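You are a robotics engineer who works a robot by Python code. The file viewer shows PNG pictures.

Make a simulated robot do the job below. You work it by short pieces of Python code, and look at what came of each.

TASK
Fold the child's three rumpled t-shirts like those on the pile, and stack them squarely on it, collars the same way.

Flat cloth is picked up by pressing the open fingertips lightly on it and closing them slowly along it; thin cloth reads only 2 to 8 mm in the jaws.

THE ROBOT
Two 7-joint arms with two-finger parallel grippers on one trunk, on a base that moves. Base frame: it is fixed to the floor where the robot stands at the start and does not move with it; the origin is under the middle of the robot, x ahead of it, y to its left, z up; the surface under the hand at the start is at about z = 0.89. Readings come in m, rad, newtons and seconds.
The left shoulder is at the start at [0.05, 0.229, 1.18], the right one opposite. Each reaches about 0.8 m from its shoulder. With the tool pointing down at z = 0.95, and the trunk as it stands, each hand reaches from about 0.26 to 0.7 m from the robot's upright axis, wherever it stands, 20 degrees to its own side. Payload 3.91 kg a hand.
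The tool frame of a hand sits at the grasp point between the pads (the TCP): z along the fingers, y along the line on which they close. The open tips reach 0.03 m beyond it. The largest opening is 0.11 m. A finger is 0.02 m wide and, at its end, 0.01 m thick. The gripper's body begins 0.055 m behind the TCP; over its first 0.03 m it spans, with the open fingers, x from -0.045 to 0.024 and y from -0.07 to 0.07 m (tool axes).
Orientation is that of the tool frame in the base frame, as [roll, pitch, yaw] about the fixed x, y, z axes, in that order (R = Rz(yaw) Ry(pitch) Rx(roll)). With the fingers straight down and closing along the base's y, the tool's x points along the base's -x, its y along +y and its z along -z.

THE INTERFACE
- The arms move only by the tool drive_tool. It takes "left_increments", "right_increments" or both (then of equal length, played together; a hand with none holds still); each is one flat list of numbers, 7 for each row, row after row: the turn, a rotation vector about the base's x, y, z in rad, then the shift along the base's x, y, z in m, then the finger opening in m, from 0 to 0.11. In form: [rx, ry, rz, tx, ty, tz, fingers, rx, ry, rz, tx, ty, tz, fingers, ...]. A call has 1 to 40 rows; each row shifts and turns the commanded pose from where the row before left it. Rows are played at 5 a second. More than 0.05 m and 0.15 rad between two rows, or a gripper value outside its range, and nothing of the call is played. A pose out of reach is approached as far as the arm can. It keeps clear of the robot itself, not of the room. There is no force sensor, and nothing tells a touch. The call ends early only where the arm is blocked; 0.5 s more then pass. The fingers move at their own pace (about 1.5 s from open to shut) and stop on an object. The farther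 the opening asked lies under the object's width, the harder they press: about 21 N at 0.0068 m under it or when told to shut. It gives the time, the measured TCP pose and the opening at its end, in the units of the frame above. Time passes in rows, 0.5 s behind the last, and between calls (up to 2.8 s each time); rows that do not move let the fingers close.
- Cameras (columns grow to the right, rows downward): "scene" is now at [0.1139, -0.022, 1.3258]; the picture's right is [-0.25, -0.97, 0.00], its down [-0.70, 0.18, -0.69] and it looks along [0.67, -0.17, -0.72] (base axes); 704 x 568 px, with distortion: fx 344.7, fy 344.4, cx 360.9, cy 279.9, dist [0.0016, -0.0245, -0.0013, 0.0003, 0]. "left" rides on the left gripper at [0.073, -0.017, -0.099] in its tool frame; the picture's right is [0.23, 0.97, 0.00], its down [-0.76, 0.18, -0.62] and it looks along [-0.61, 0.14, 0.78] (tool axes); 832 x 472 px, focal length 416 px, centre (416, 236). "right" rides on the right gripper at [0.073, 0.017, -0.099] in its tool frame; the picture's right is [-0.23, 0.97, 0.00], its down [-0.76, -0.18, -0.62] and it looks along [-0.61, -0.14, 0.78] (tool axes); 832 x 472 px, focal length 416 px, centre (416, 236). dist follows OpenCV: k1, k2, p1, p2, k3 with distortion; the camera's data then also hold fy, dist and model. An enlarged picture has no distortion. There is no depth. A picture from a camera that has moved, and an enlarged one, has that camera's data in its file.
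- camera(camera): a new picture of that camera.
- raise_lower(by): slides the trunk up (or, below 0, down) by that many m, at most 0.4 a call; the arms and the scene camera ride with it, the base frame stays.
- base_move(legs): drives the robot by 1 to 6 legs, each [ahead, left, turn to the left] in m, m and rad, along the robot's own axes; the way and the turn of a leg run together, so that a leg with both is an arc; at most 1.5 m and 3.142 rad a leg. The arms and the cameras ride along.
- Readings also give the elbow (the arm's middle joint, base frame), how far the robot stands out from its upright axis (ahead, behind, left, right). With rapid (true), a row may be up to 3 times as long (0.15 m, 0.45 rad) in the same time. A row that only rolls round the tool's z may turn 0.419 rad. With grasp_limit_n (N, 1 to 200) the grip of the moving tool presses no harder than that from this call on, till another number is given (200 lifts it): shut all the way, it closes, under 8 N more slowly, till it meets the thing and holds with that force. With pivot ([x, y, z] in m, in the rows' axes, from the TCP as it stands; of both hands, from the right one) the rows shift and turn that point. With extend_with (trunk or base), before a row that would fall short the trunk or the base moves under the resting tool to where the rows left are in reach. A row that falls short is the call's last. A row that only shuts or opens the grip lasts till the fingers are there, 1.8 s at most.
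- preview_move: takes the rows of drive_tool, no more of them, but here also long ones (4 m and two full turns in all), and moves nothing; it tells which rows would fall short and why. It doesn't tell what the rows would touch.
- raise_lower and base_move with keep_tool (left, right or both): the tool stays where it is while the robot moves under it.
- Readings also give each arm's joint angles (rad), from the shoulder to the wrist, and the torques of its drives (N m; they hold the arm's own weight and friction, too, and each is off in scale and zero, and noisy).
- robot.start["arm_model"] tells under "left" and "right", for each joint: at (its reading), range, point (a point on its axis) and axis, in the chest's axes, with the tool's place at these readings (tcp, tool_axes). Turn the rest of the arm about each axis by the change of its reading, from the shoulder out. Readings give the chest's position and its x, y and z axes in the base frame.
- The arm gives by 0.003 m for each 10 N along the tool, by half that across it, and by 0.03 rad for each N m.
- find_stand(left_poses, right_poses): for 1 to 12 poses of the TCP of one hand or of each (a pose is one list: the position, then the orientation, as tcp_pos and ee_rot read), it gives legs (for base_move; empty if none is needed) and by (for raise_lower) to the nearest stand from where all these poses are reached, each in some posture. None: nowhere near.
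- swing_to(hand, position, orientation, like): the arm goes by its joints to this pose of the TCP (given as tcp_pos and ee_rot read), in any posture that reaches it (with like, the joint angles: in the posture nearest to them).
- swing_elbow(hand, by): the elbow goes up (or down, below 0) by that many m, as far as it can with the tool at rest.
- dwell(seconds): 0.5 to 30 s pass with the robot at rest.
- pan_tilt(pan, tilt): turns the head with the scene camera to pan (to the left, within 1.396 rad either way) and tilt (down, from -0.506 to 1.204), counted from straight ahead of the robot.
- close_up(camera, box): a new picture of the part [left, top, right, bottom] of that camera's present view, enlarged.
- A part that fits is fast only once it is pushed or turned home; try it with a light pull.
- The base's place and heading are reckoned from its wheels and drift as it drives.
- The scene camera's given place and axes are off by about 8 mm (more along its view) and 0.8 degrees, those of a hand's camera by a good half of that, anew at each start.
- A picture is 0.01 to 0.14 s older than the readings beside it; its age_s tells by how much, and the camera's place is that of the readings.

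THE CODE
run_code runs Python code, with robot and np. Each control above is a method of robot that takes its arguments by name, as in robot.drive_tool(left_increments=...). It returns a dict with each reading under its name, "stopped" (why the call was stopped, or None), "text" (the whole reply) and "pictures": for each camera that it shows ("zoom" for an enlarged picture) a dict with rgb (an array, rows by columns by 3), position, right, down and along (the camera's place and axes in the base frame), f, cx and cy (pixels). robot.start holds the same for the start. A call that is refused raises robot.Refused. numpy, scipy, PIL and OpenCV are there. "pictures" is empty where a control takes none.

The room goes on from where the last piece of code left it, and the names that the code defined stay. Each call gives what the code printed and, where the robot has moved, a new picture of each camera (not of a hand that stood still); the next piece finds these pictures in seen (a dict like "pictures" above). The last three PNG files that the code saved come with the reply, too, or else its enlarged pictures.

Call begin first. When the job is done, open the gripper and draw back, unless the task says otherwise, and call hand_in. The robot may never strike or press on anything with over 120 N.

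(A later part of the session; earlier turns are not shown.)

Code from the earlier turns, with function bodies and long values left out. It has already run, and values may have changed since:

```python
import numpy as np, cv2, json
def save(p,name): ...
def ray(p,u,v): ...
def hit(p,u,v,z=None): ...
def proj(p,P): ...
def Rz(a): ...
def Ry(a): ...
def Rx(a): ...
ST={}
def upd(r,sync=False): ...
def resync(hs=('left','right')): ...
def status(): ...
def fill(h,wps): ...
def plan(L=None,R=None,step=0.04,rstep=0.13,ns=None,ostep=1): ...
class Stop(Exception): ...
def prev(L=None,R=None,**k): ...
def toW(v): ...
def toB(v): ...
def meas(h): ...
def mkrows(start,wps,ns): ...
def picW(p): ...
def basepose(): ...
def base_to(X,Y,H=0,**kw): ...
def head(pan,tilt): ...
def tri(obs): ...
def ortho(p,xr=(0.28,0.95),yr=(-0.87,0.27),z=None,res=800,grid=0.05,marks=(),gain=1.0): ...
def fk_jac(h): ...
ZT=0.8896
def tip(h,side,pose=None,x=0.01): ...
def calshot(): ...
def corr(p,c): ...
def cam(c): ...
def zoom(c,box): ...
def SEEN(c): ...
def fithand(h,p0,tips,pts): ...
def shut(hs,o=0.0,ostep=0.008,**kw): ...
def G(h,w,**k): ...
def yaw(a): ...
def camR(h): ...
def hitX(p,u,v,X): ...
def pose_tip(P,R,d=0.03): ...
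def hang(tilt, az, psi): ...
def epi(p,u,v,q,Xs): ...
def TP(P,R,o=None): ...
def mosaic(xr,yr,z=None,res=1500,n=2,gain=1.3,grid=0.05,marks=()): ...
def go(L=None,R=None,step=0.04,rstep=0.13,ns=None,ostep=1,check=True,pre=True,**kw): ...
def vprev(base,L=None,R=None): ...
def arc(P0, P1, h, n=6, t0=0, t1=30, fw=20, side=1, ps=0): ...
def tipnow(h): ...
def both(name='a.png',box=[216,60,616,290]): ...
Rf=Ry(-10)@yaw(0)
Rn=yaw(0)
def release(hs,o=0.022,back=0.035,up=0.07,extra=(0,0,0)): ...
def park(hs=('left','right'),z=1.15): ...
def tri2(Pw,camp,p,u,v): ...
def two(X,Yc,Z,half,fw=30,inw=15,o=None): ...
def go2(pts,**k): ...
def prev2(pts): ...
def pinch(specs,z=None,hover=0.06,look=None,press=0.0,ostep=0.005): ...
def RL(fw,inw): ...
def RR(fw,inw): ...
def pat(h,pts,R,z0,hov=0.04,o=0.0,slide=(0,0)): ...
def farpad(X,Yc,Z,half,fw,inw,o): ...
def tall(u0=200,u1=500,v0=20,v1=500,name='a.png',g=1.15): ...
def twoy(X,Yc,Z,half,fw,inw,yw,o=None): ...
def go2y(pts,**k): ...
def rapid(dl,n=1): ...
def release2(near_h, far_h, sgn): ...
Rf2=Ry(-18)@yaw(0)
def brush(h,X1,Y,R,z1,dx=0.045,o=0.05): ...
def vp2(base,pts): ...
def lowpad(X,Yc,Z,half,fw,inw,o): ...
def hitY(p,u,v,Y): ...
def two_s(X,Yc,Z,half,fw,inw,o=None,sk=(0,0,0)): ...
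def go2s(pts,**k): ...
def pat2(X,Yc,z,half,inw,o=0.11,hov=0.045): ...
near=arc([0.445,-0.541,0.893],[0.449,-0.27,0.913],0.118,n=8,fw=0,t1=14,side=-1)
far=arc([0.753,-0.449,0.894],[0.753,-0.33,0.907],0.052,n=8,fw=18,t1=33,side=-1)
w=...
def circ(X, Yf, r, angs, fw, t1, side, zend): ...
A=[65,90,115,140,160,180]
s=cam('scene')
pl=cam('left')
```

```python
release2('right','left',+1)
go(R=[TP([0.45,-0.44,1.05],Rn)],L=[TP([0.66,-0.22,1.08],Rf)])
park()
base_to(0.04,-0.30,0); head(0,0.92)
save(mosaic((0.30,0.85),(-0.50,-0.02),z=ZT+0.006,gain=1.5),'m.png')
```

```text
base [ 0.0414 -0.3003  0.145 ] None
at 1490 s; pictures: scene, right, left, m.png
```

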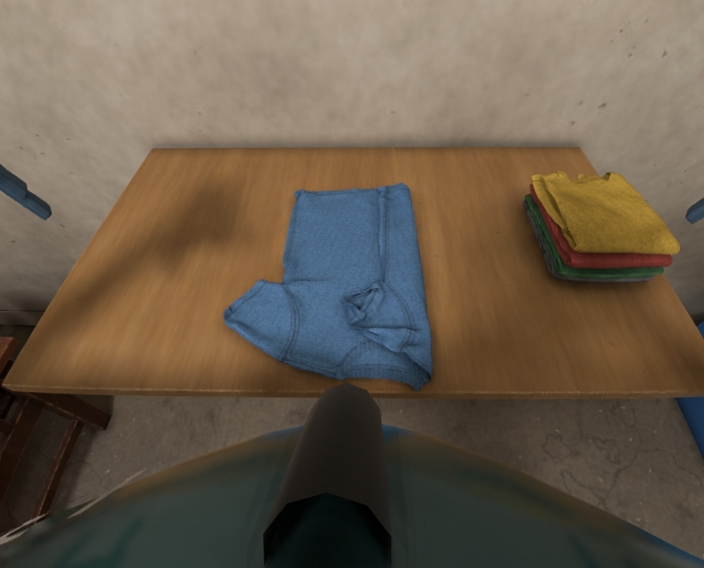

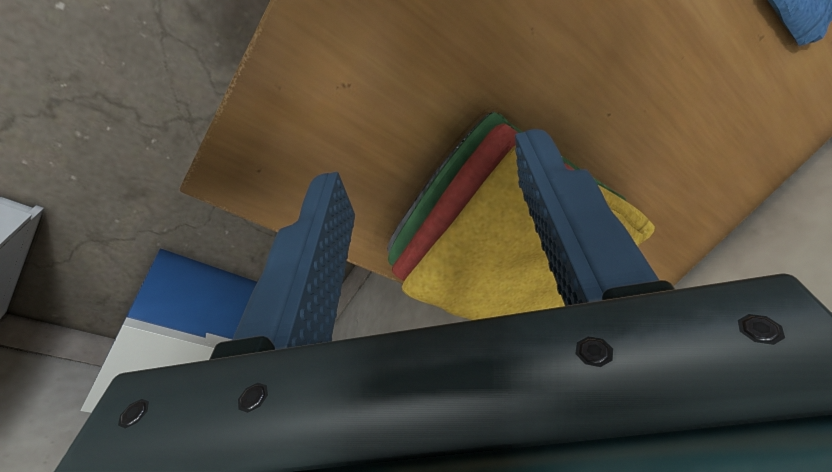

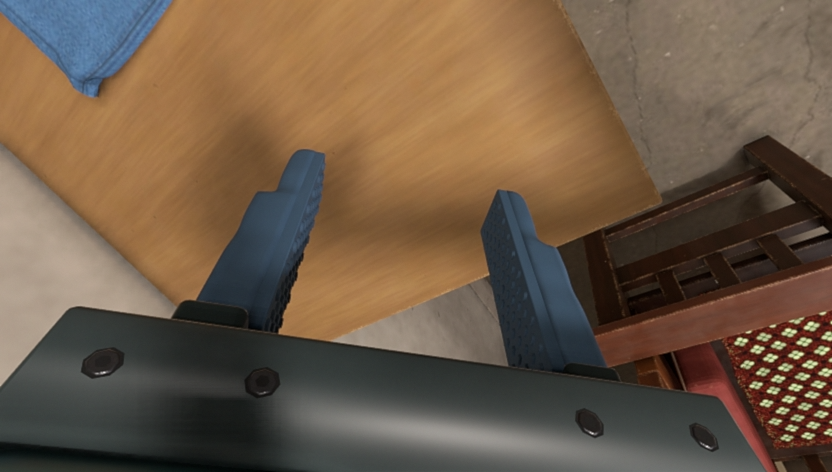

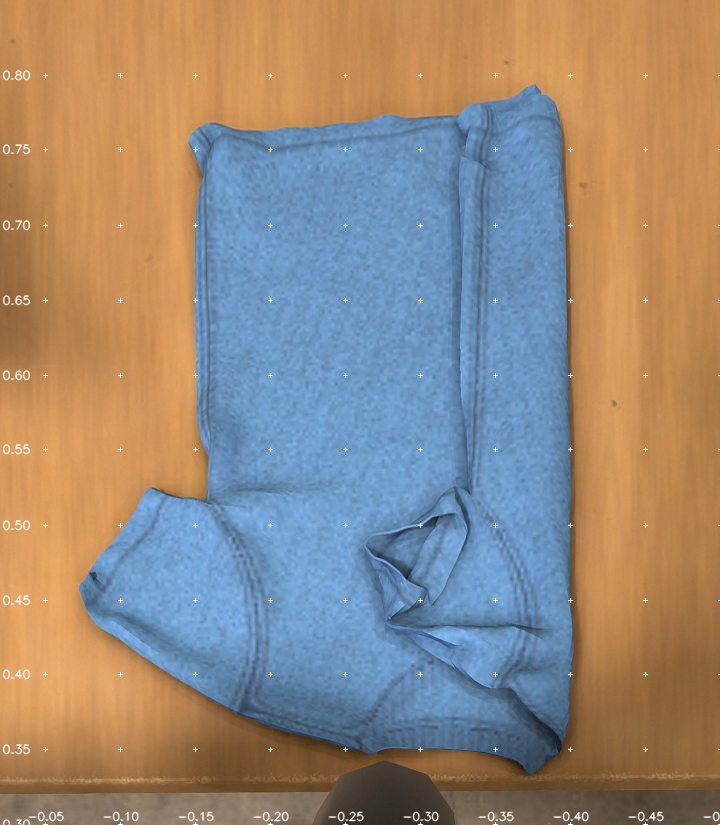

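```python
G('left',[TP([0.46,-0.16,1.02],RL(0,40),0.11),TP([0.46,-0.23,0.96],RL(0,52),0.11)])
zl=zoom('left',[190,0,640,255]); save(np.clip(zl['rgb']*1.6,0,255).astype(np.uint8),'b.png')
zs1=zoom('scene',[325,268,440,361]); save(np.clip(zs1['rgb']*1.5,0,255).astype(np.uint8),'a.png')
```

```text
at 1492 s; pictures: scene, left, b.png, a.png
```

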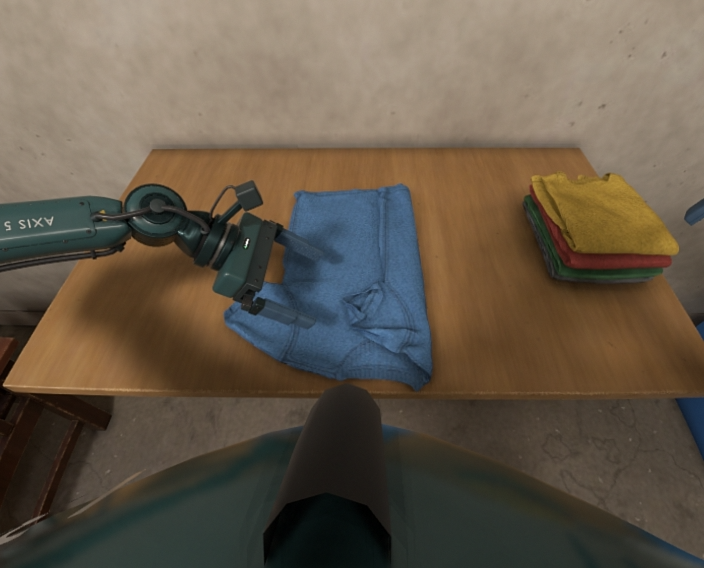

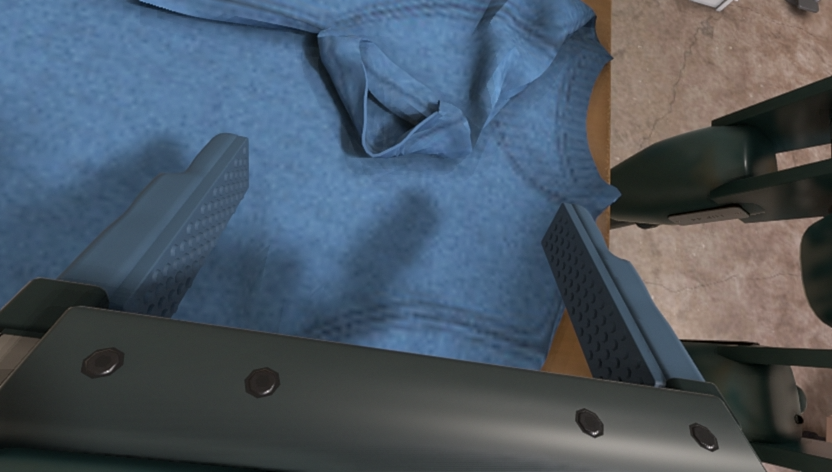

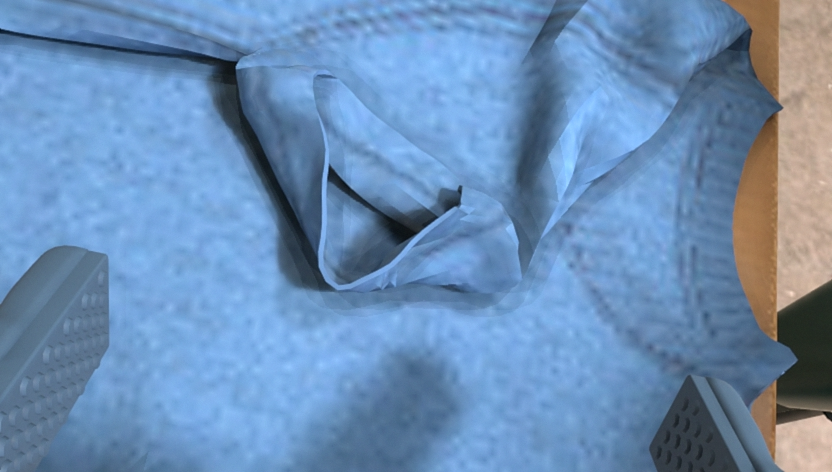

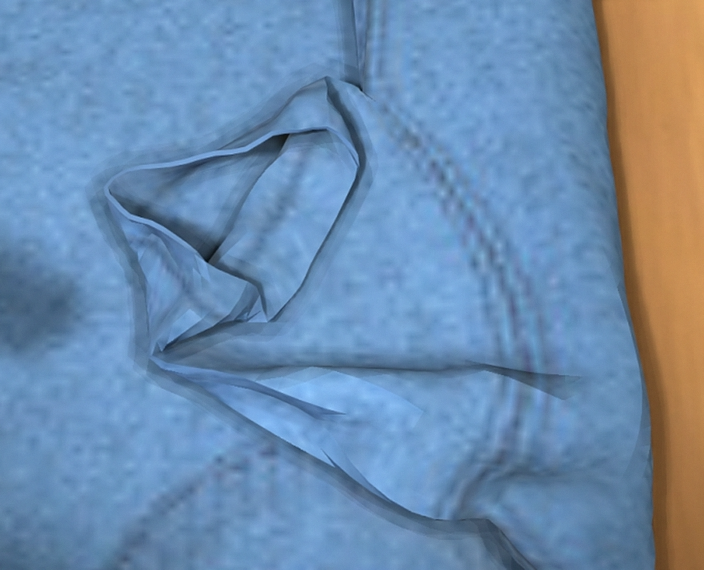

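```python
for n,(a,b) in {'corner':((262,300),(460,205)),'tipL':((107,188),(335,288)),'underarm':((357,165),(316,76)),'fold':((153,356),(525,280)),'pit':((328,78),(238,66)),'mid':((210,262),(415,236))}.items():
    print(n,*tri([(zs1,*a),(zl,*b)]))
```

```text
corner [ 0.4467 -0.3043  0.9022] [0.0018, 0.0018]
tipL [ 0.4767 -0.265   0.9109] [0.0003, 0.0003]
underarm [ 0.492  -0.3318  0.9023] [0.0014, 0.0014]
fold [ 0.4264 -0.2788  0.9111] [0.0001, 0.0001]
pit [ 0.5131 -0.3232  0.9113] [0.0001, 0.0001]
mid [ 0.4582 -0.291   0.9024] [0.0015, 0.0015]
at 1492 s; pictures: none, as the robot has not moved
```

```python
G('left',[TP([0.46,-0.24,0.99],RL(0,25),0.035),TP([0.458,-0.285,0.97],Rx(-5)@yaw(0),0.035)])
Rc=Rx(-5)@yaw(0)
G('left',[TP([0.456,-0.287,0.92],Rc,0.04),TP([0.456,-0.287,0.9005],Rc,0.04)],step=[0.02,0.005])
save(np.clip(zoom('left',[216,60,616,290])['rgb']*1.6,0,255).astype(np.uint8),'a.png')
G('left',[TP([0.456,-0.283,0.9005],Rc,0.004),TP([0.456,-0.283,0.9005],Rc,0.0),TP([0.456,-0.283,0.9005],Rc,0.0)],ostep=0.005,ns=[0,1,1])
G('left',[TP([0.456,-0.275,0.92],Rx(-10)@yaw(0))],step=0.005); print(ST['left_opening'])
save(np.clip(zoom('left',[216,60,616,290])['rgb']*1.6,0,255).astype(np.uint8),'b.png')
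```

```text
0.0042
at 1508 s; pictures: scene, left, a.png, b.png
```

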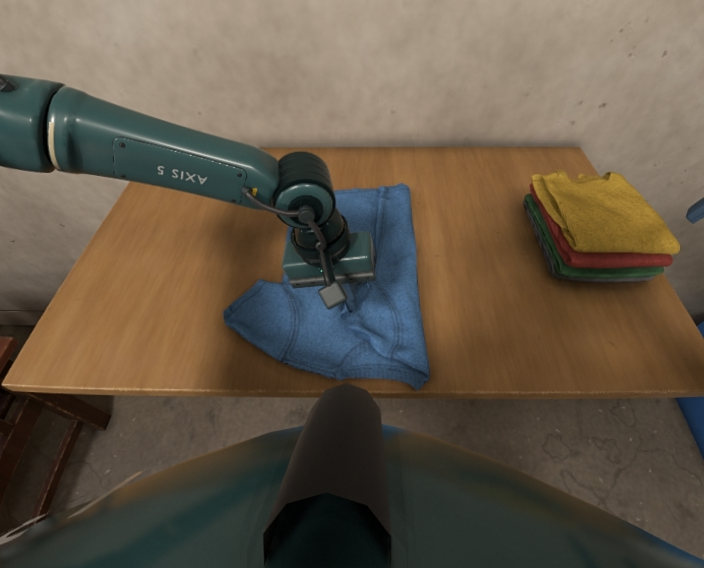

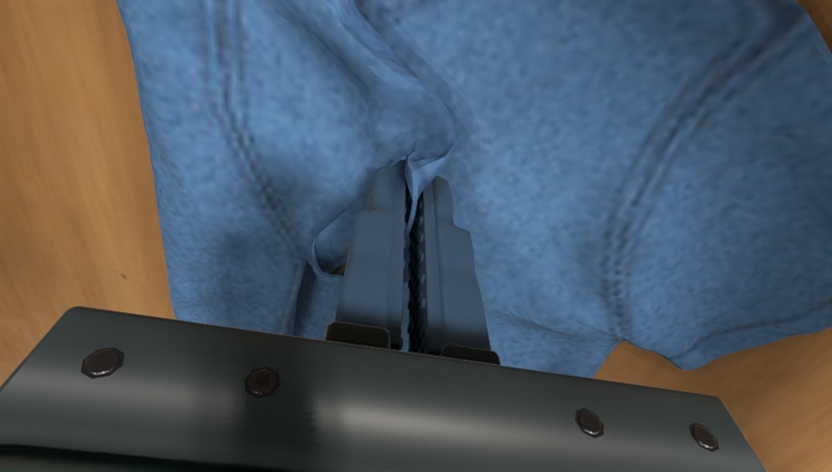

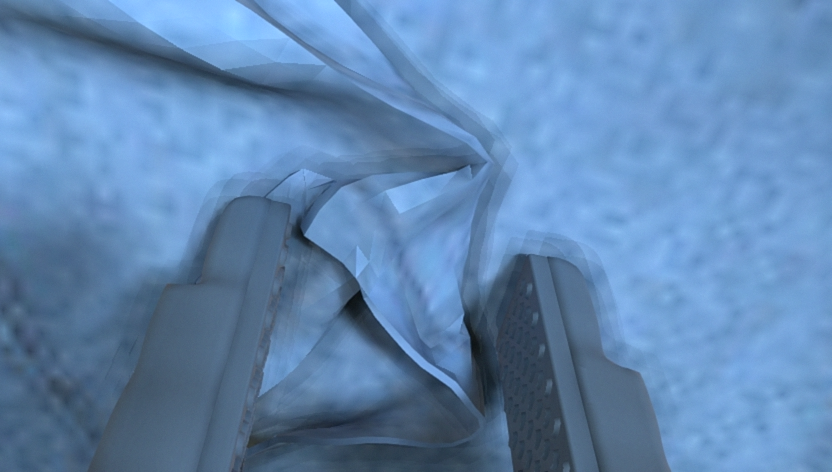

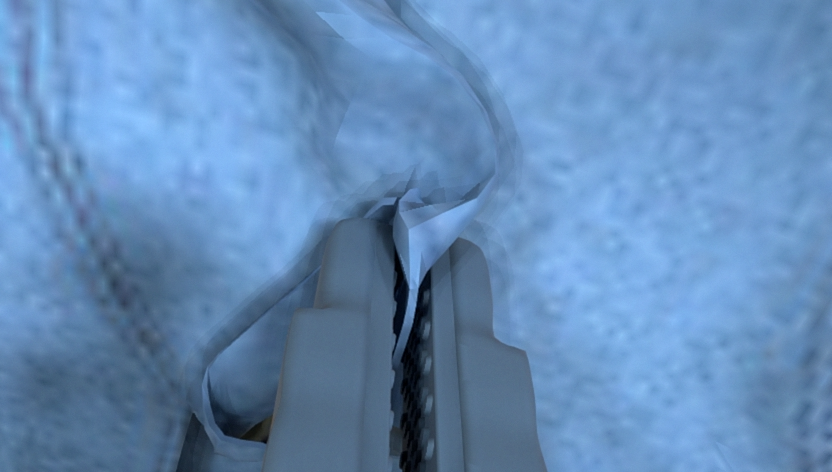

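```python
Rc=Rx(-30)@yaw(0)
G('left',[TP([0.455,-0.282,0.907],Rc)],step=0.005,rstep=0.08)
G('left',[TP([0.455,-0.281,0.911],Rc,0.016),TP([0.455,-0.281,0.911],Rc),TP([0.455,-0.255,0.919],Rc),TP([0.455,-0.235,0.935],Rc),TP([0.455,-0.22,1.0],Rx(-10)@yaw(0),0.03)],ns=[3,1,5,3,3])
G('left',[TP([0.45,-0.12,1.04],yaw(0),0.03)])
zs1=zoom('scene',[325,268,440,361]); save(np.clip(zs1['rgb']*1.5,0,255).astype(np.uint8),'a.png')
```

```text
at 1515 s; pictures: scene, left, a.png
```

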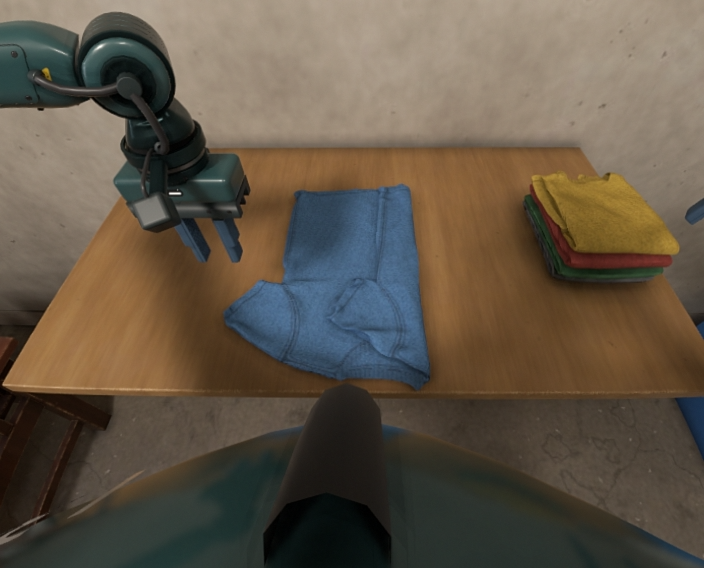

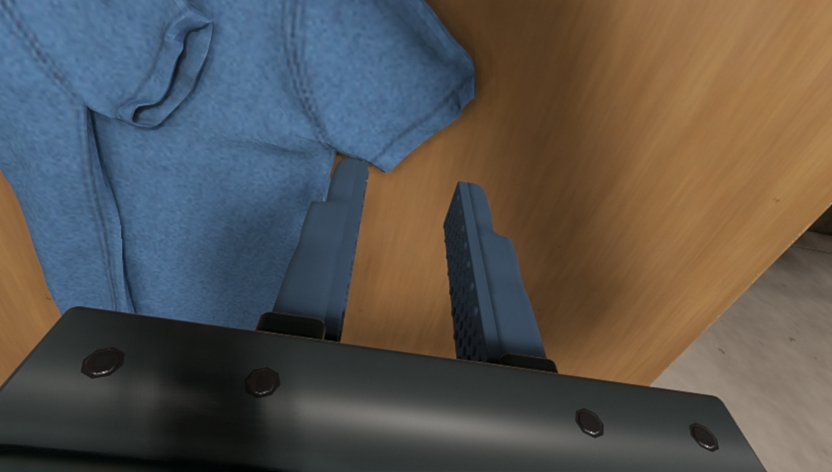

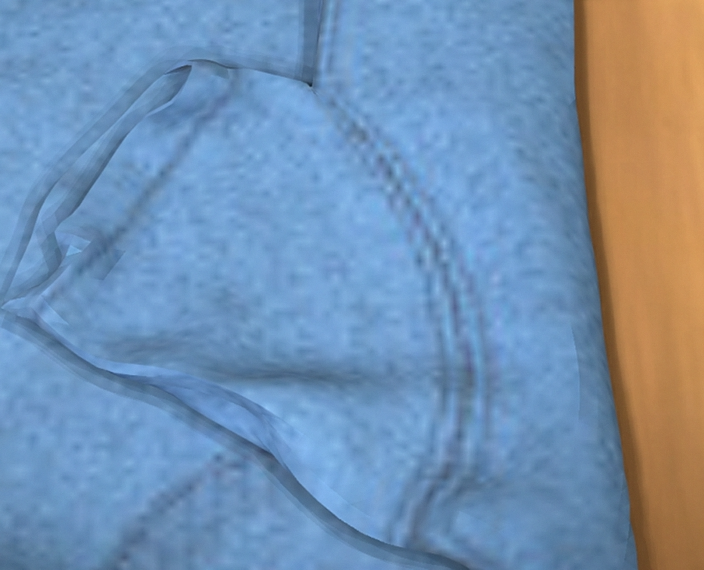

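```python
pat('left',[(0.475,-0.272,ZT+0.009),(0.435,-0.305,ZT+0.009)],RL(0,10),ZT+0.01,o=0.04)
G('left',[TP([0.45,-0.2,1.05],RL(0,10))]); park(['left'])
G('right',[TP([0.45,-0.44,1.05],RR(0,10),0.05)])
pat('right',[(0.405,-0.384,ZT+0.0075),(0.50,-0.384,ZT+0.0075)],RR(0,10),ZT+0.01,o=0.05,slide=(0,-0.004))
G('right',[TP([0.45,-0.46,1.05],RR(0,10))]); park(['right'])
save(mosaic((0.30,0.85),(-0.50,-0.02),z=ZT+0.006,gain=1.5),'m.png')
```

```text
at 1536 s; pictures: scene, left, m.png
```

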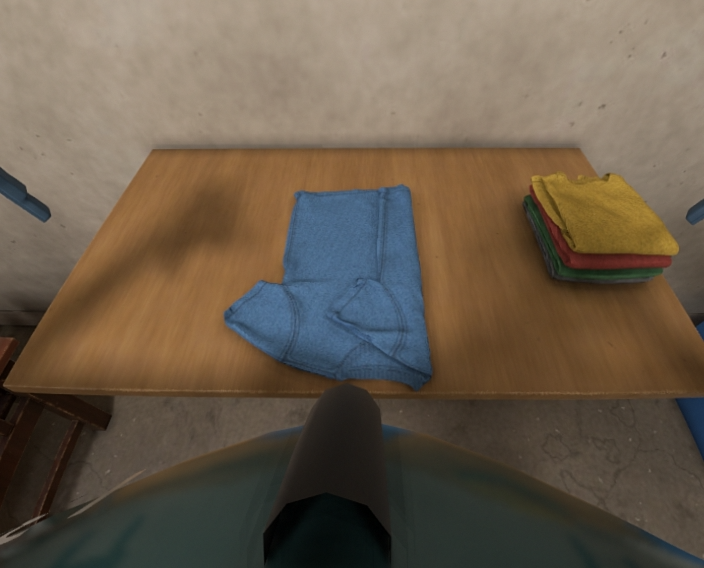

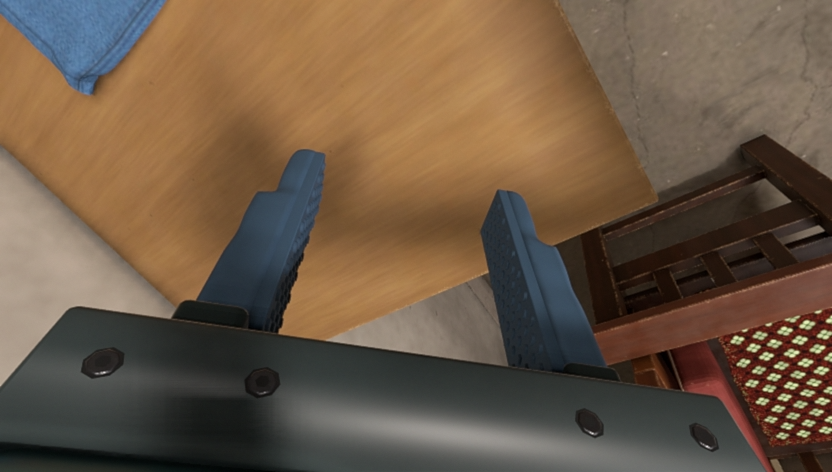

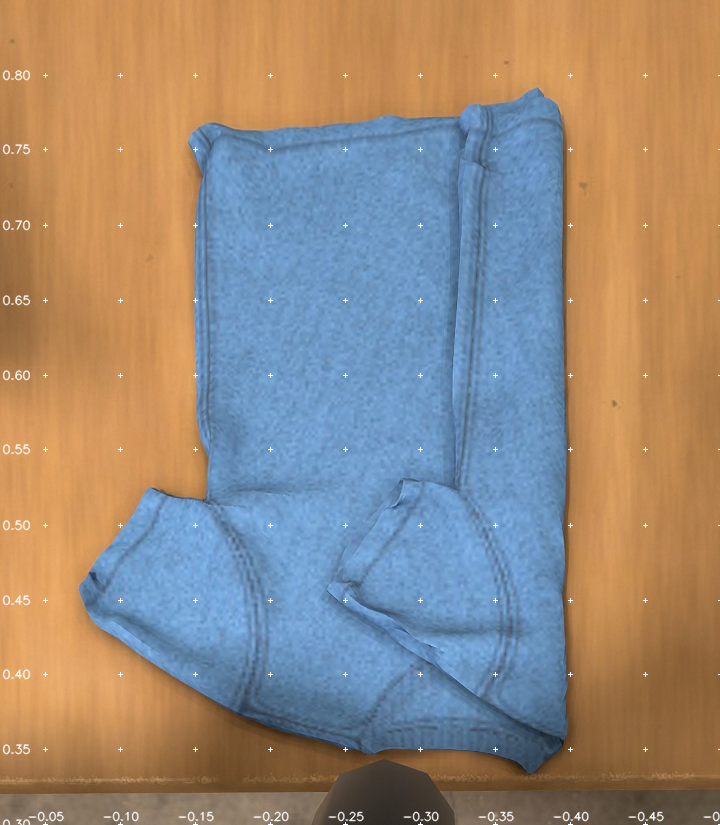

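```python
base_to(0.133,-0.30,10.5); head(-0.17,0.92)
Rf3=Ry(-22)@yaw(0)
near=arc([0.452,-0.094,0.893],[0.455,-0.357,0.921],0.115,n=8,fw=0,t1=12,side=1)
far=arc([0.749,-0.172,0.894],[0.751,-0.299,0.907],0.055,n=8,fw=22,t1=33,side=1)
go(R=[TP([0.62,-0.34,1.08],Rf,0.04),TP([0.725,-0.18,0.98],Rf3,0.04)],L=[TP([0.45,-0.05,1.08],Rn,0.04),TP([0.45,-0.08,1.0],Rn,0.04)])
t=prev(L=[TP([0.452,-0.077,0.89],Rn)]+near[1:],R=[TP([0.742,-0.155,0.892],Rf3)]+far[1:]); print(t); status()
if 'every row' in t:
    pinch({'left':((0.452,-0.097),(0,1),Rn,0.04),'right':((0.742,-0.175),(0,1),Rf3,0.042)},look=lambda:both('a.png'))
    both('b.png')
```

```text
base [ 0.1343 -0.3046 10.5155] None
every row is in reach
left p [ 0.4493 -0.0788  1.0293] err [-0.0007  0.0012 -0.0007] rerr 0.004 open 0.0403 q [ 1.93  0.78 -2.03  2.22 -1.48  1.26 -1.96] elb [0.34 0.14 1.31]
right p [ 0.7156 -0.1788  1.0096] err [0.0018 0.0012 0.0018] rerr 0.005 open 0.0395 q [ 1.54  0.05 -1.7   1.11 -1.91  1.33 -1.83] elb [ 0.48 -0.51  1.22]
t 1543.3 base [0.1035, -0.3165, 0.083] chest [0.1049, -0.3117, 1.2361]
pinch {'left': (0.0026, array([-0.0022,  0.003 ,  0.0026])), 'right': (0.0029, array([0.0005, 0.0021, 0.0031]))}
at 1550 s; pictures: scene, right, left, a.png, b.png
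```

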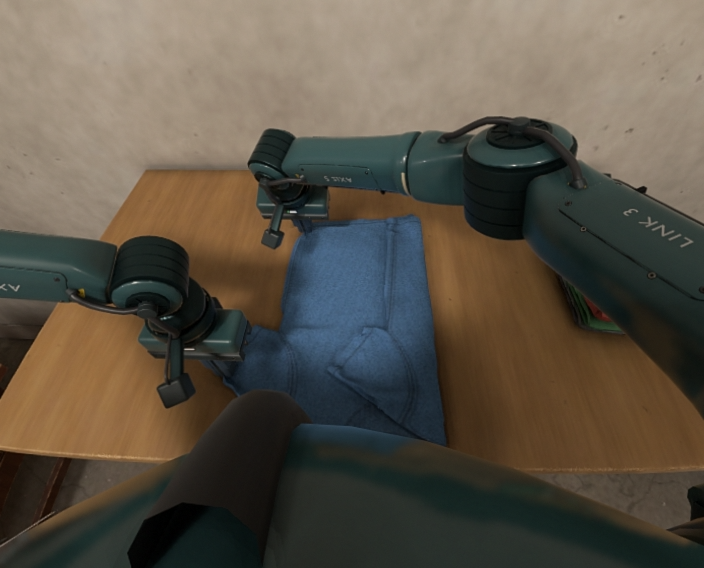

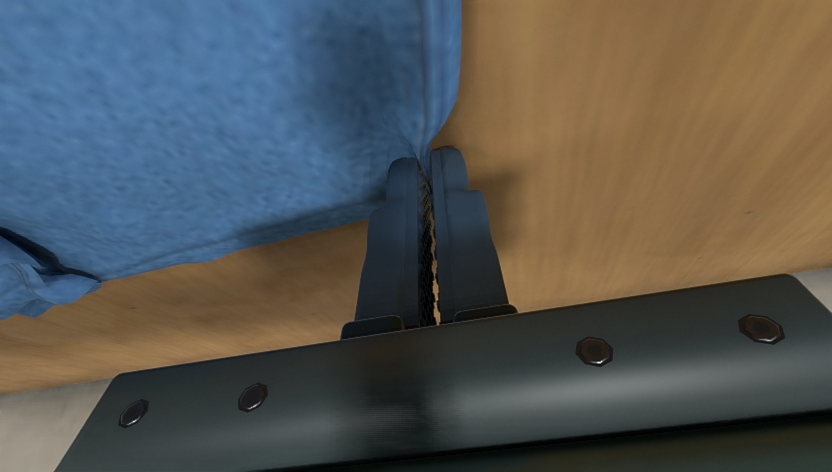

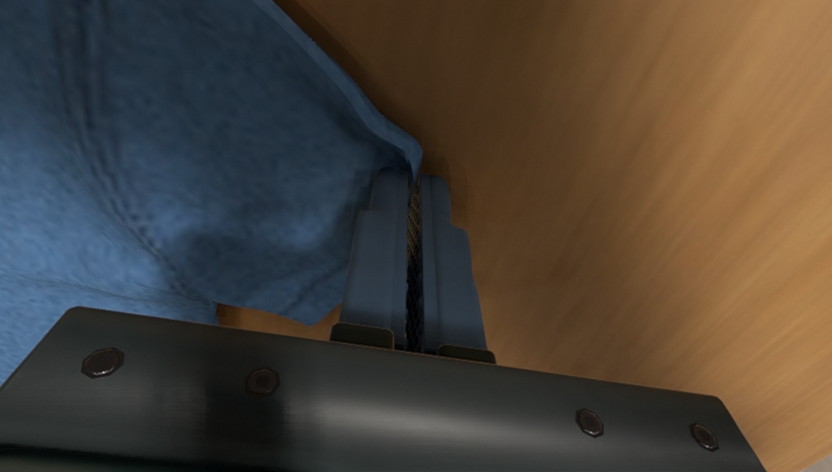

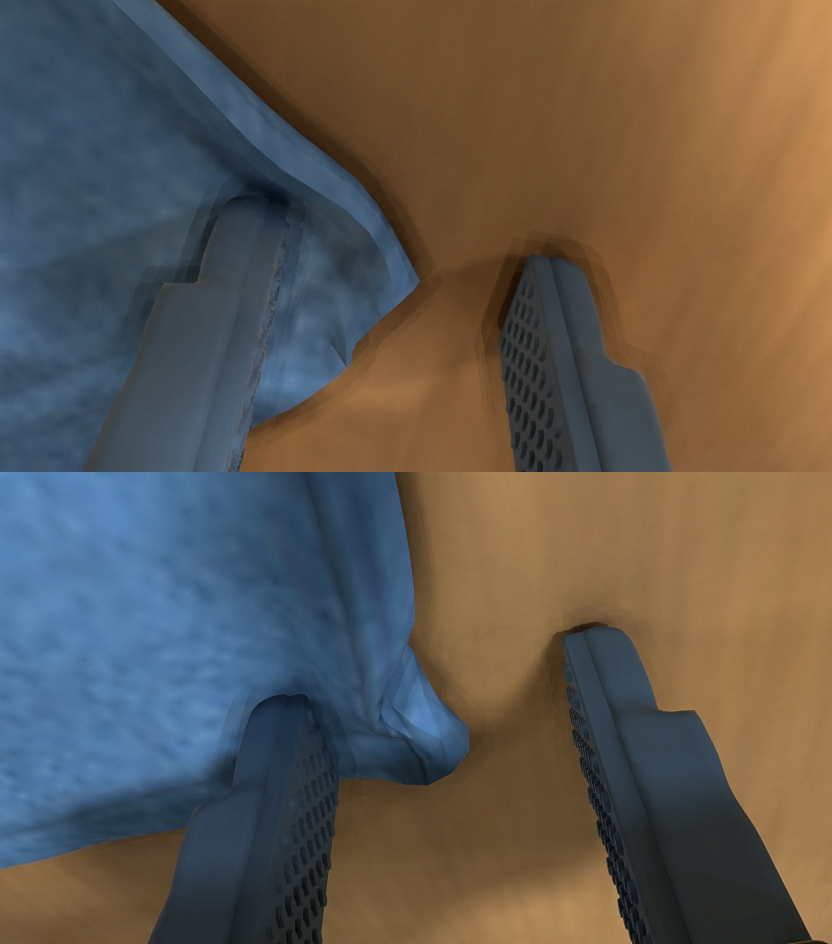

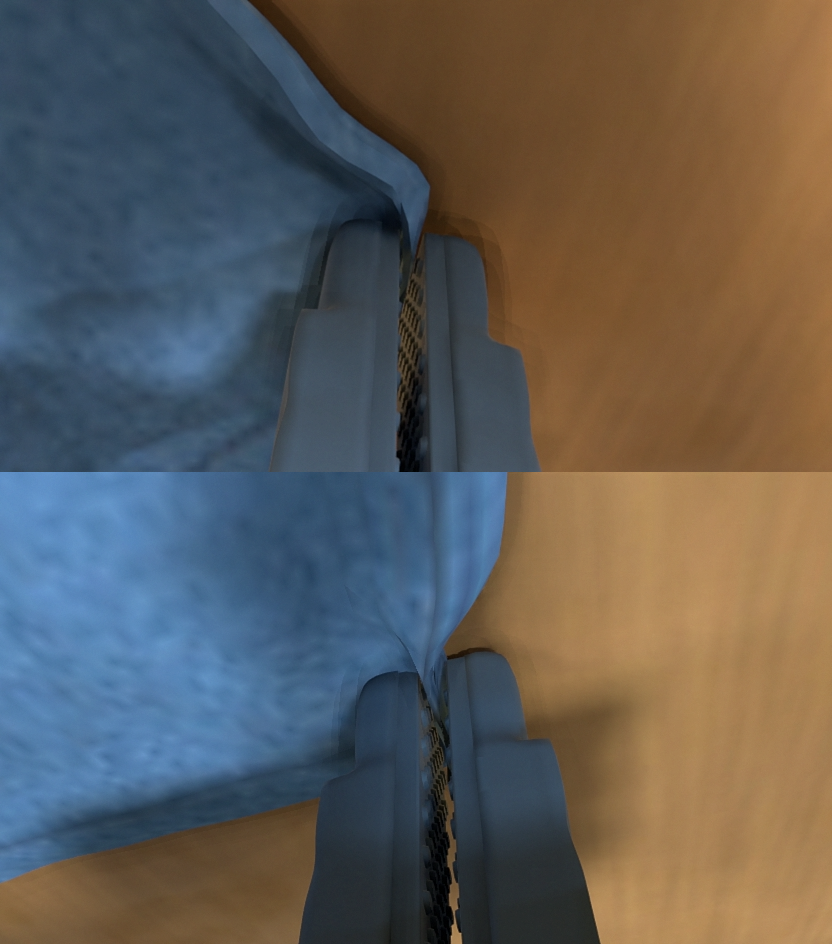

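```python
near=arc([0.452,-0.094,0.893],[0.455,-0.345,0.923],0.112,n=8,fw=0,t1=12,side=1)
far=arc([0.749,-0.172,0.894],[0.751,-0.294,0.908],0.055,n=8,fw=22,t1=33,side=1)
G('right',[TP([0.749,-0.172,0.899],Rf3)],step=0.004)
go(L=near[1:],R=far[1:],ns=[3]*8)
s=cam('scene'); save(ortho([s],(0.30,0.85),(-0.50,-0.10),z=ZT+0.008,res=1300,gain=1.5),'m.png')
```

```text
at 1556 s; pictures: scene, right, left, m.png
```

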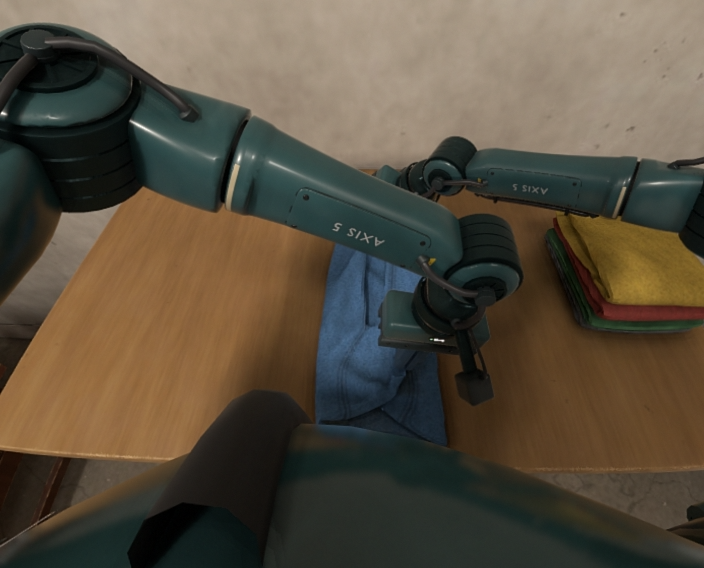

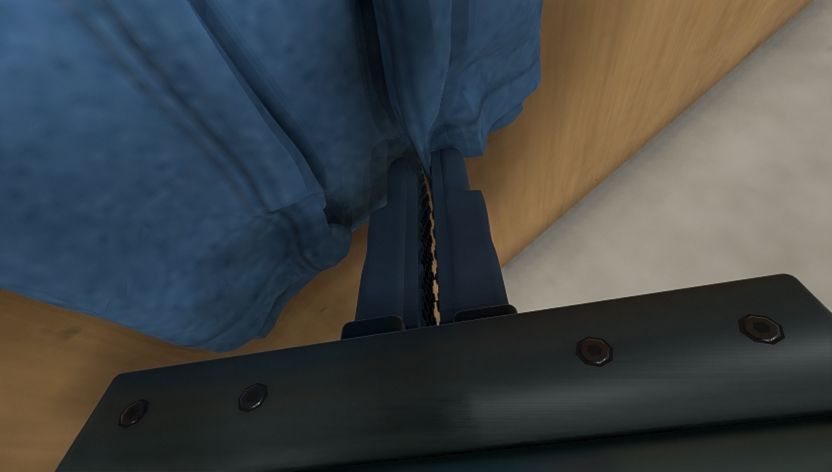

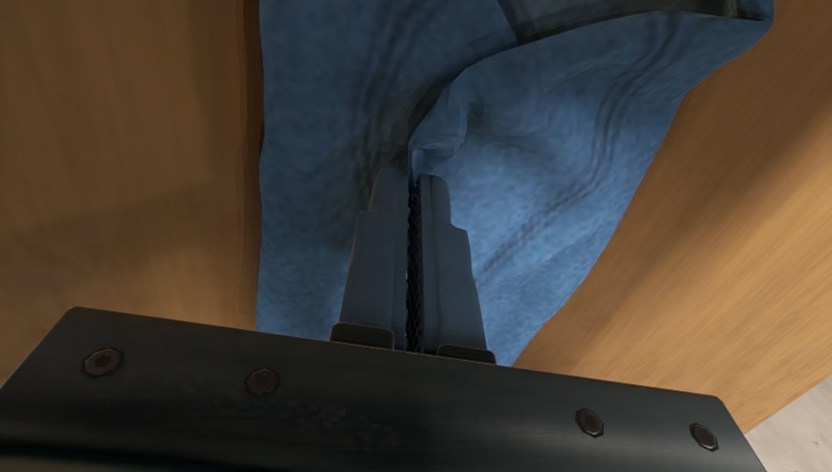

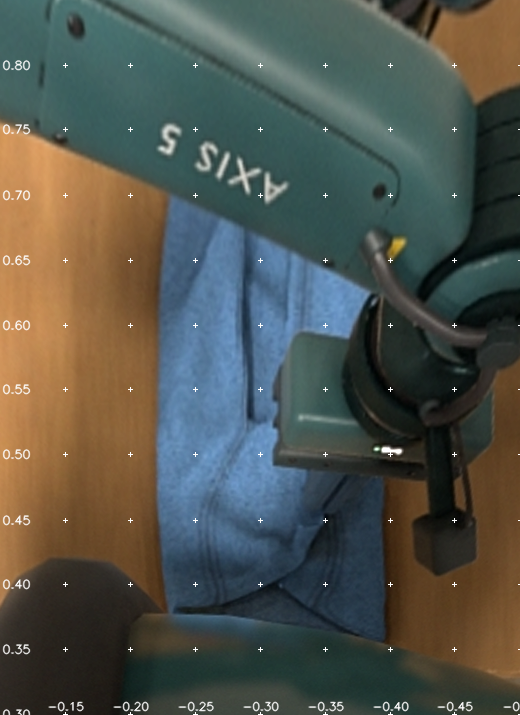

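```python
L=[TP([0.456,-0.358,0.924],Rx(9)@yaw(0)),TP([0.457,-0.369,0.917],Rx(8)@yaw(0))]
R=[TP([0.751,-0.298,0.909],Rx(33)@Rf3),TP([0.751,-0.301,0.907],Rx(33)@Rf3)]
print(prev(L=L,R=R)); go(L=L,R=R,step=0.004); status()
s=cam('scene'); save(ortho([s],(0.30,0.85),(-0.50,-0.10),z=ZT+0.008,res=1300,gain=1.5),'m.png')
```

```text
every row is in reach
left p [ 0.4556 -0.3705  0.9474] err [-0.0014  0.0026  0.0007] rerr 0.004 open 0.0026 q [ 1.66 -0.31 -1.96  1.53 -1.45  1.3  -1.53] elb [ 0.43 -0.17  1.25]
right p [ 0.7407 -0.3138  0.9325] err [0.001  0.0023 0.0022] rerr 0.002 open 0.0028 q [ 1.26  0.67 -1.59  1.46 -1.87  0.66 -1.98] elb [ 0.43 -0.69  1.15]
t 1557.5 base [0.1035, -0.3165, 0.083] chest [0.1028, -0.3123, 1.2348]
at 1557 s; pictures: scene, right, left, m.png
```

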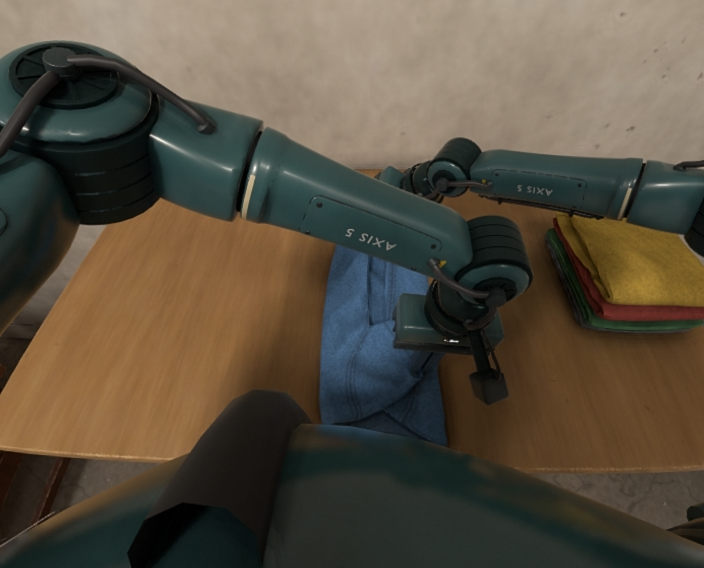

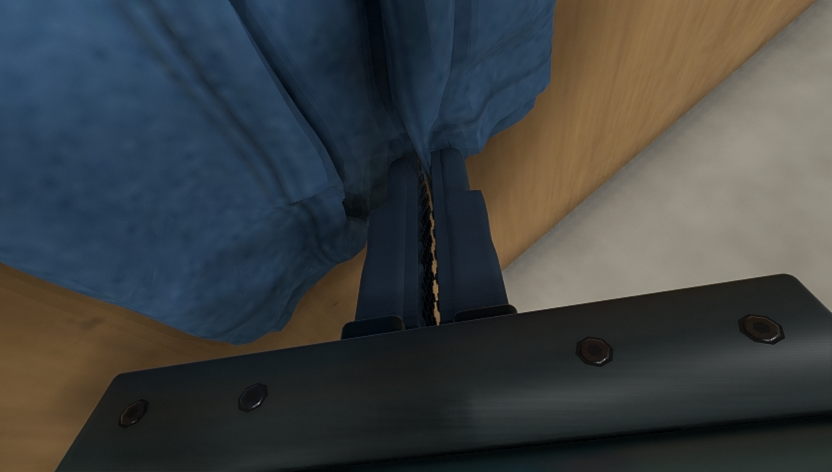

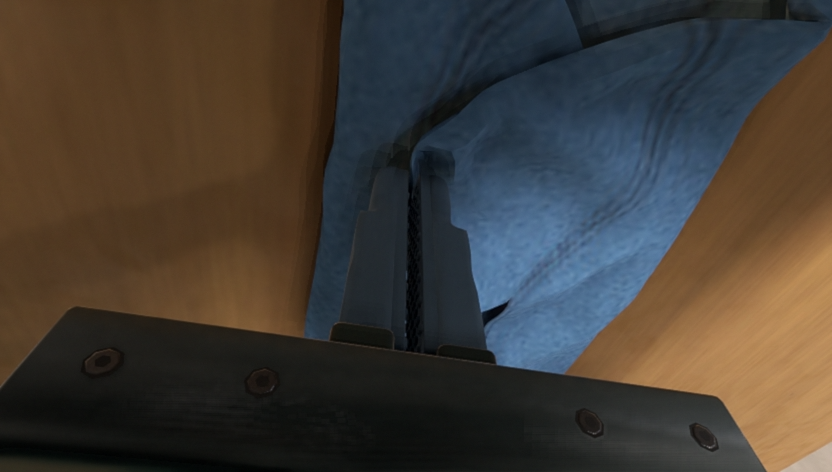

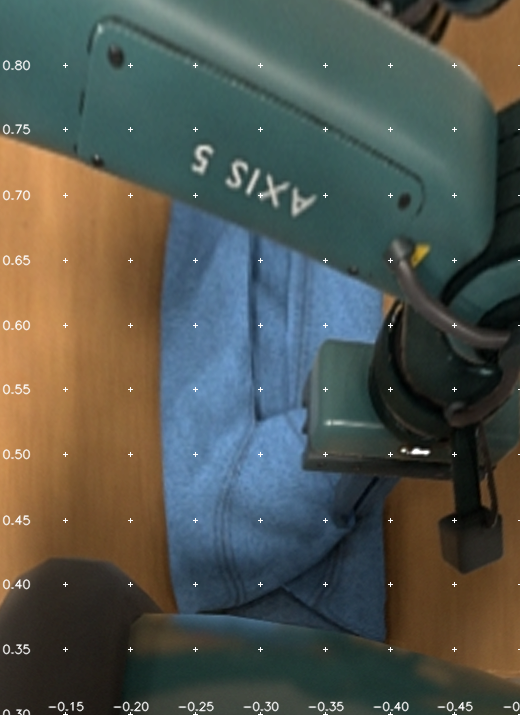

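```python
go(L=[TP([0.454,-0.374,0.914],Rx(8)@yaw(0))],R=[TP([0.755,-0.302,0.907],Rx(33)@Rf3)],step=0.003)
release(['right'],o=0.018,back=0.02,extra=np.array([0,-0.012,0]))
T=tipnow('left')
w=[TP(T+[0,0,0.003],Rx(8)@yaw(0),0.018),TP(T+[0,0,0.003],Rx(8)@yaw(0)),TP(T+[0,-0.012,0.02],Rx(3)@yaw(0)),TP(T+[0,-0.005,0.08],yaw(0))]
G('left',w,ns=[3,1,4,3])
go(L=[TP([0.45,-0.2,1.05],Rn)],R=[TP([0.66,-0.42,1.10],Rf)])
park()
base_to(0.04,-0.315,0); head(0,0.92)
save(mosaic((0.30,0.85),(-0.52,-0.12),z=ZT+0.008,gain=1.5),'m.png')
```

```text
base [ 0.0383 -0.3139  0.2596] None
at 1571 s; pictures: scene, right, left, m.png
```

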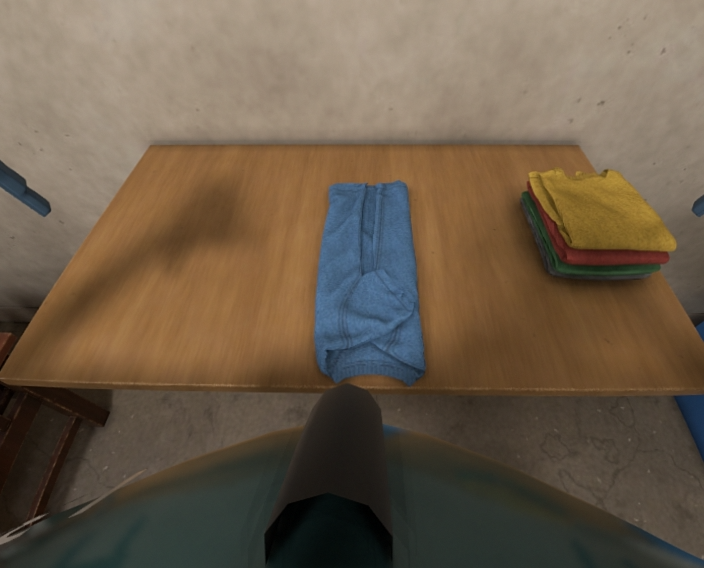

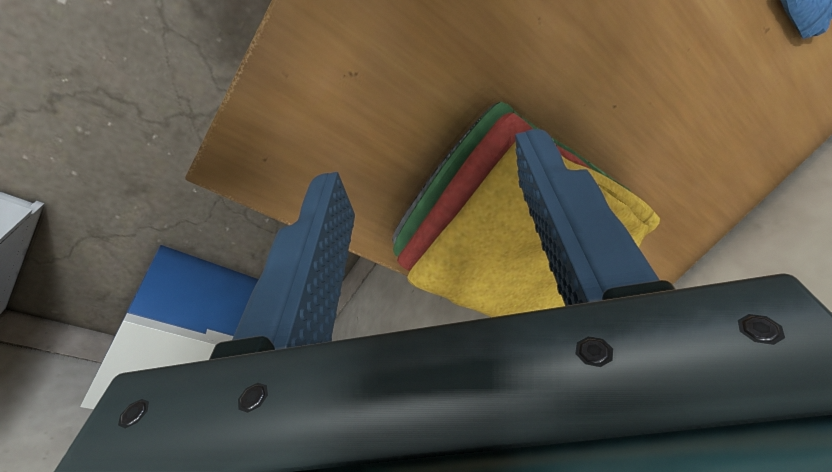

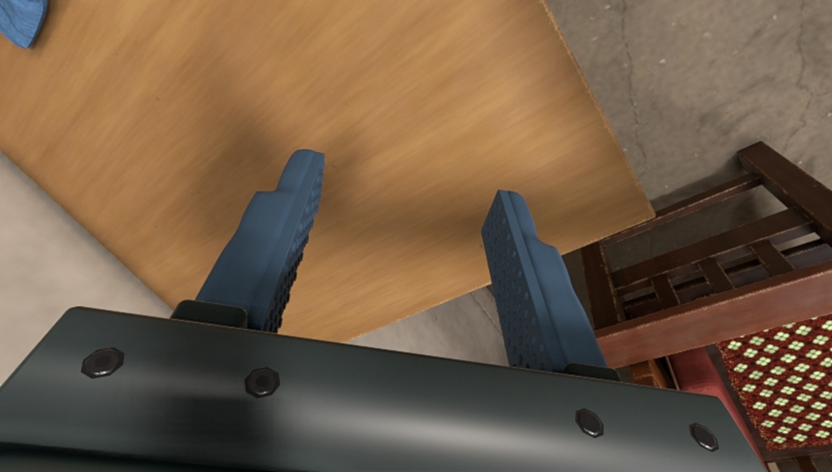

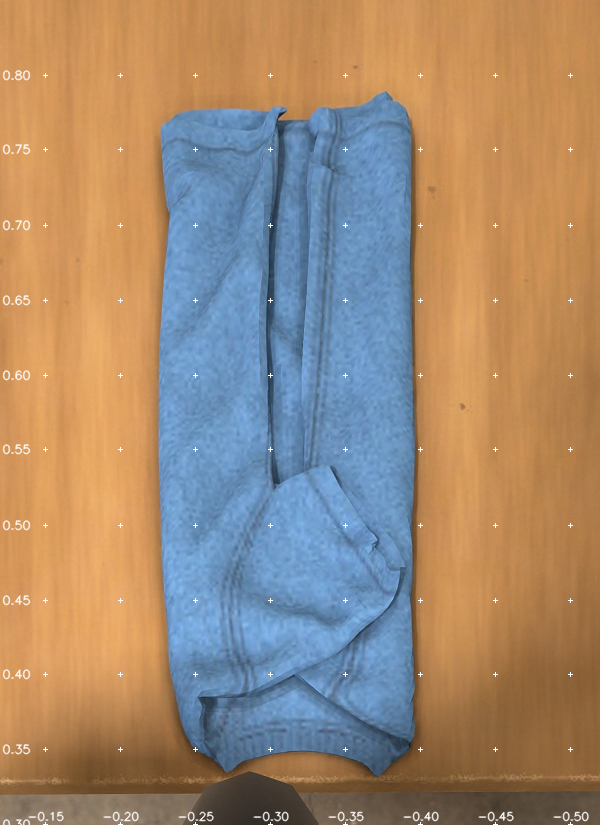

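```python
G('left',[TP([0.45,-0.25,1.04],RL(0,10),0.05)])
pat('left',[(0.49,-0.355,ZT+0.013),(0.46,-0.305,ZT+0.013),(0.405,-0.258,ZT+0.008),(0.50,-0.255,ZT+0.009)],RL(0,10),ZT+0.01,o=0.05,slide=(0,-0.003))
G('left',[TP([0.45,-0.2,1.06],RL(0,10))]); park(['left'])
Yc=-0.311
base_to(0.158,Yc,0); upd(robot.raise_lower(by=1.2-ST['chest position'][2]),True); head(0,0.95)
save(mosaic((0.40,0.85),(-0.52,-0.12),z=ZT+0.008,gain=1.5),'m.png')
go2([(0.62,Yc,1.07,0.10,0,20,0.045),(0.72,Yc,1.0,0.06,0,20,0.045)])
print(prev2([(0.77,Yc,0.897,0.055,-12,20)]))
```

```text
base [ 0.1597 -0.3101  0.4888] None
left hand would fall short: row 1 (row 1: the arm is stretched; short by 0.011 m and 0.017 rad; the last pose is in reach with the trunk moved by -0.1 m; with extend_with the robot looks for a place from which the rows are in reach)
right hand would fall short: row 1 (row 1: the arm is stretched; short by 0.005 m and 0.017 rad; the last pose is in reach with the trunk moved by -0.05 m; with extend_with the robot looks for a place from which the rows are in reach)
at 1594 s; pictures: scene, right, left, m.png
```

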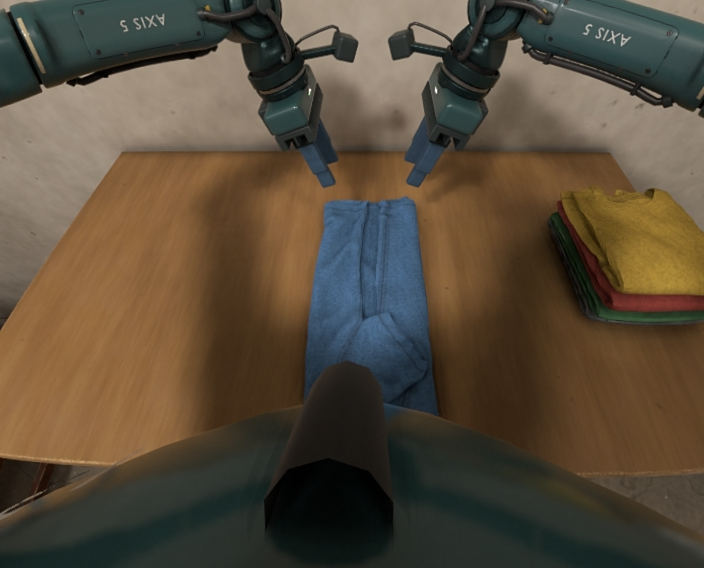

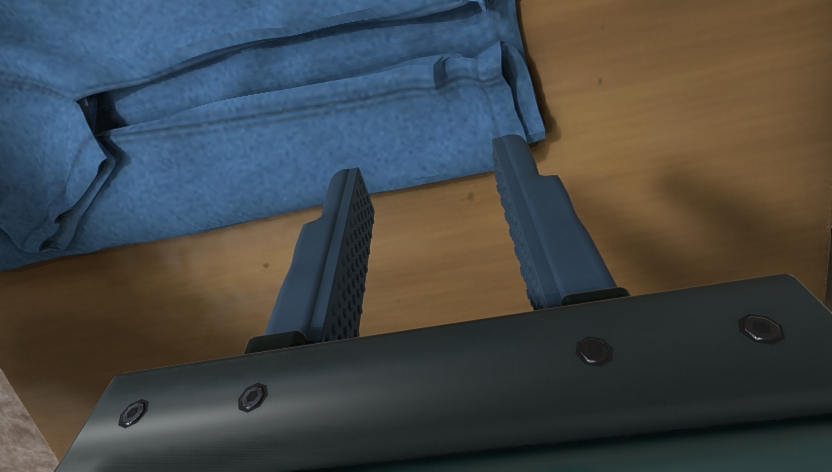

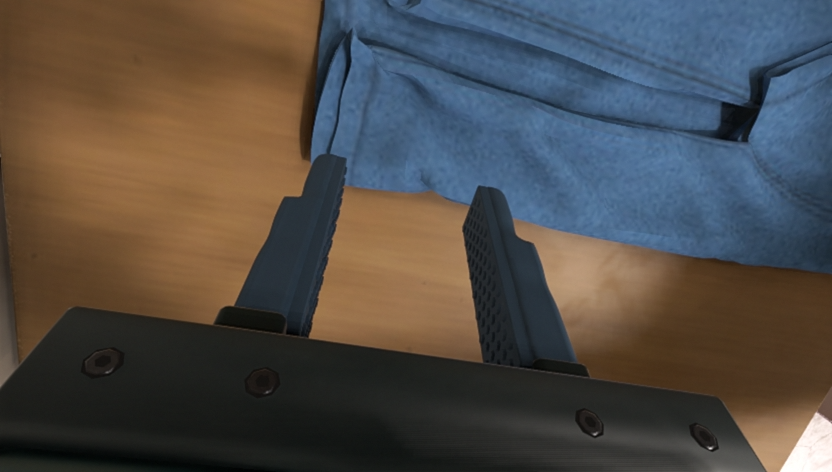

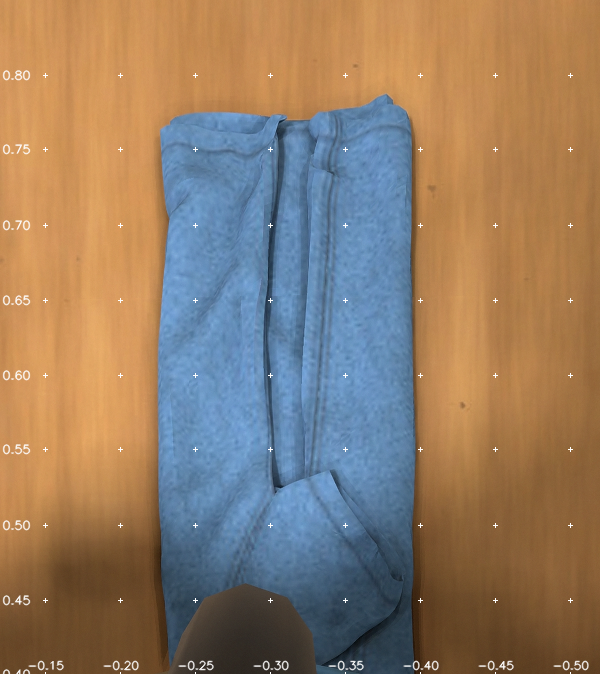

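```python
upd(robot.raise_lower(by=1.15-ST['chest position'][2],keep_tool='both'),True)
t=prev2([(0.772,Yc,0.957,0.055,-11,20),(0.772,Yc,0.897,0.055,-11,20)]); print(t)
fwp=-11 if 'every row' in t else -7
pinch({'left':((0.740,Yc+0.055),(1,0),RL(fwp,20),0.045),'right':((0.750,Yc-0.055),(1,0),RR(fwp,20),0.045)},look=lambda:both('a.png'),press=0.001)
go2s([(0.742,Yc,0.925,0.055,-6,20,None,(0.01,0,0)),(0.707,Yc,0.975,0.055,0,20,None,(0.008,0,0))],step=0.015)
print(ST['left_opening'],ST['right_opening'])
```

```text
left hand would fall short: row 2 (row 2: joint 4 at its end (1 is at the shoulder); short by 0.01 m and 0.0 rad; the last pose is in reach with the trunk moved by -0.05 m; with extend_with the robot looks for a place from which the rows are in reach)
pinch {'left': (0.0069, array([-0.0002,  0.0002,  0.0046])), 'right': (0.0068, array([-0.001 ,  0.0015,  0.0038]))}
0.0043 0.0048
at 1608 s; pictures: scene, right, left, a.png
```

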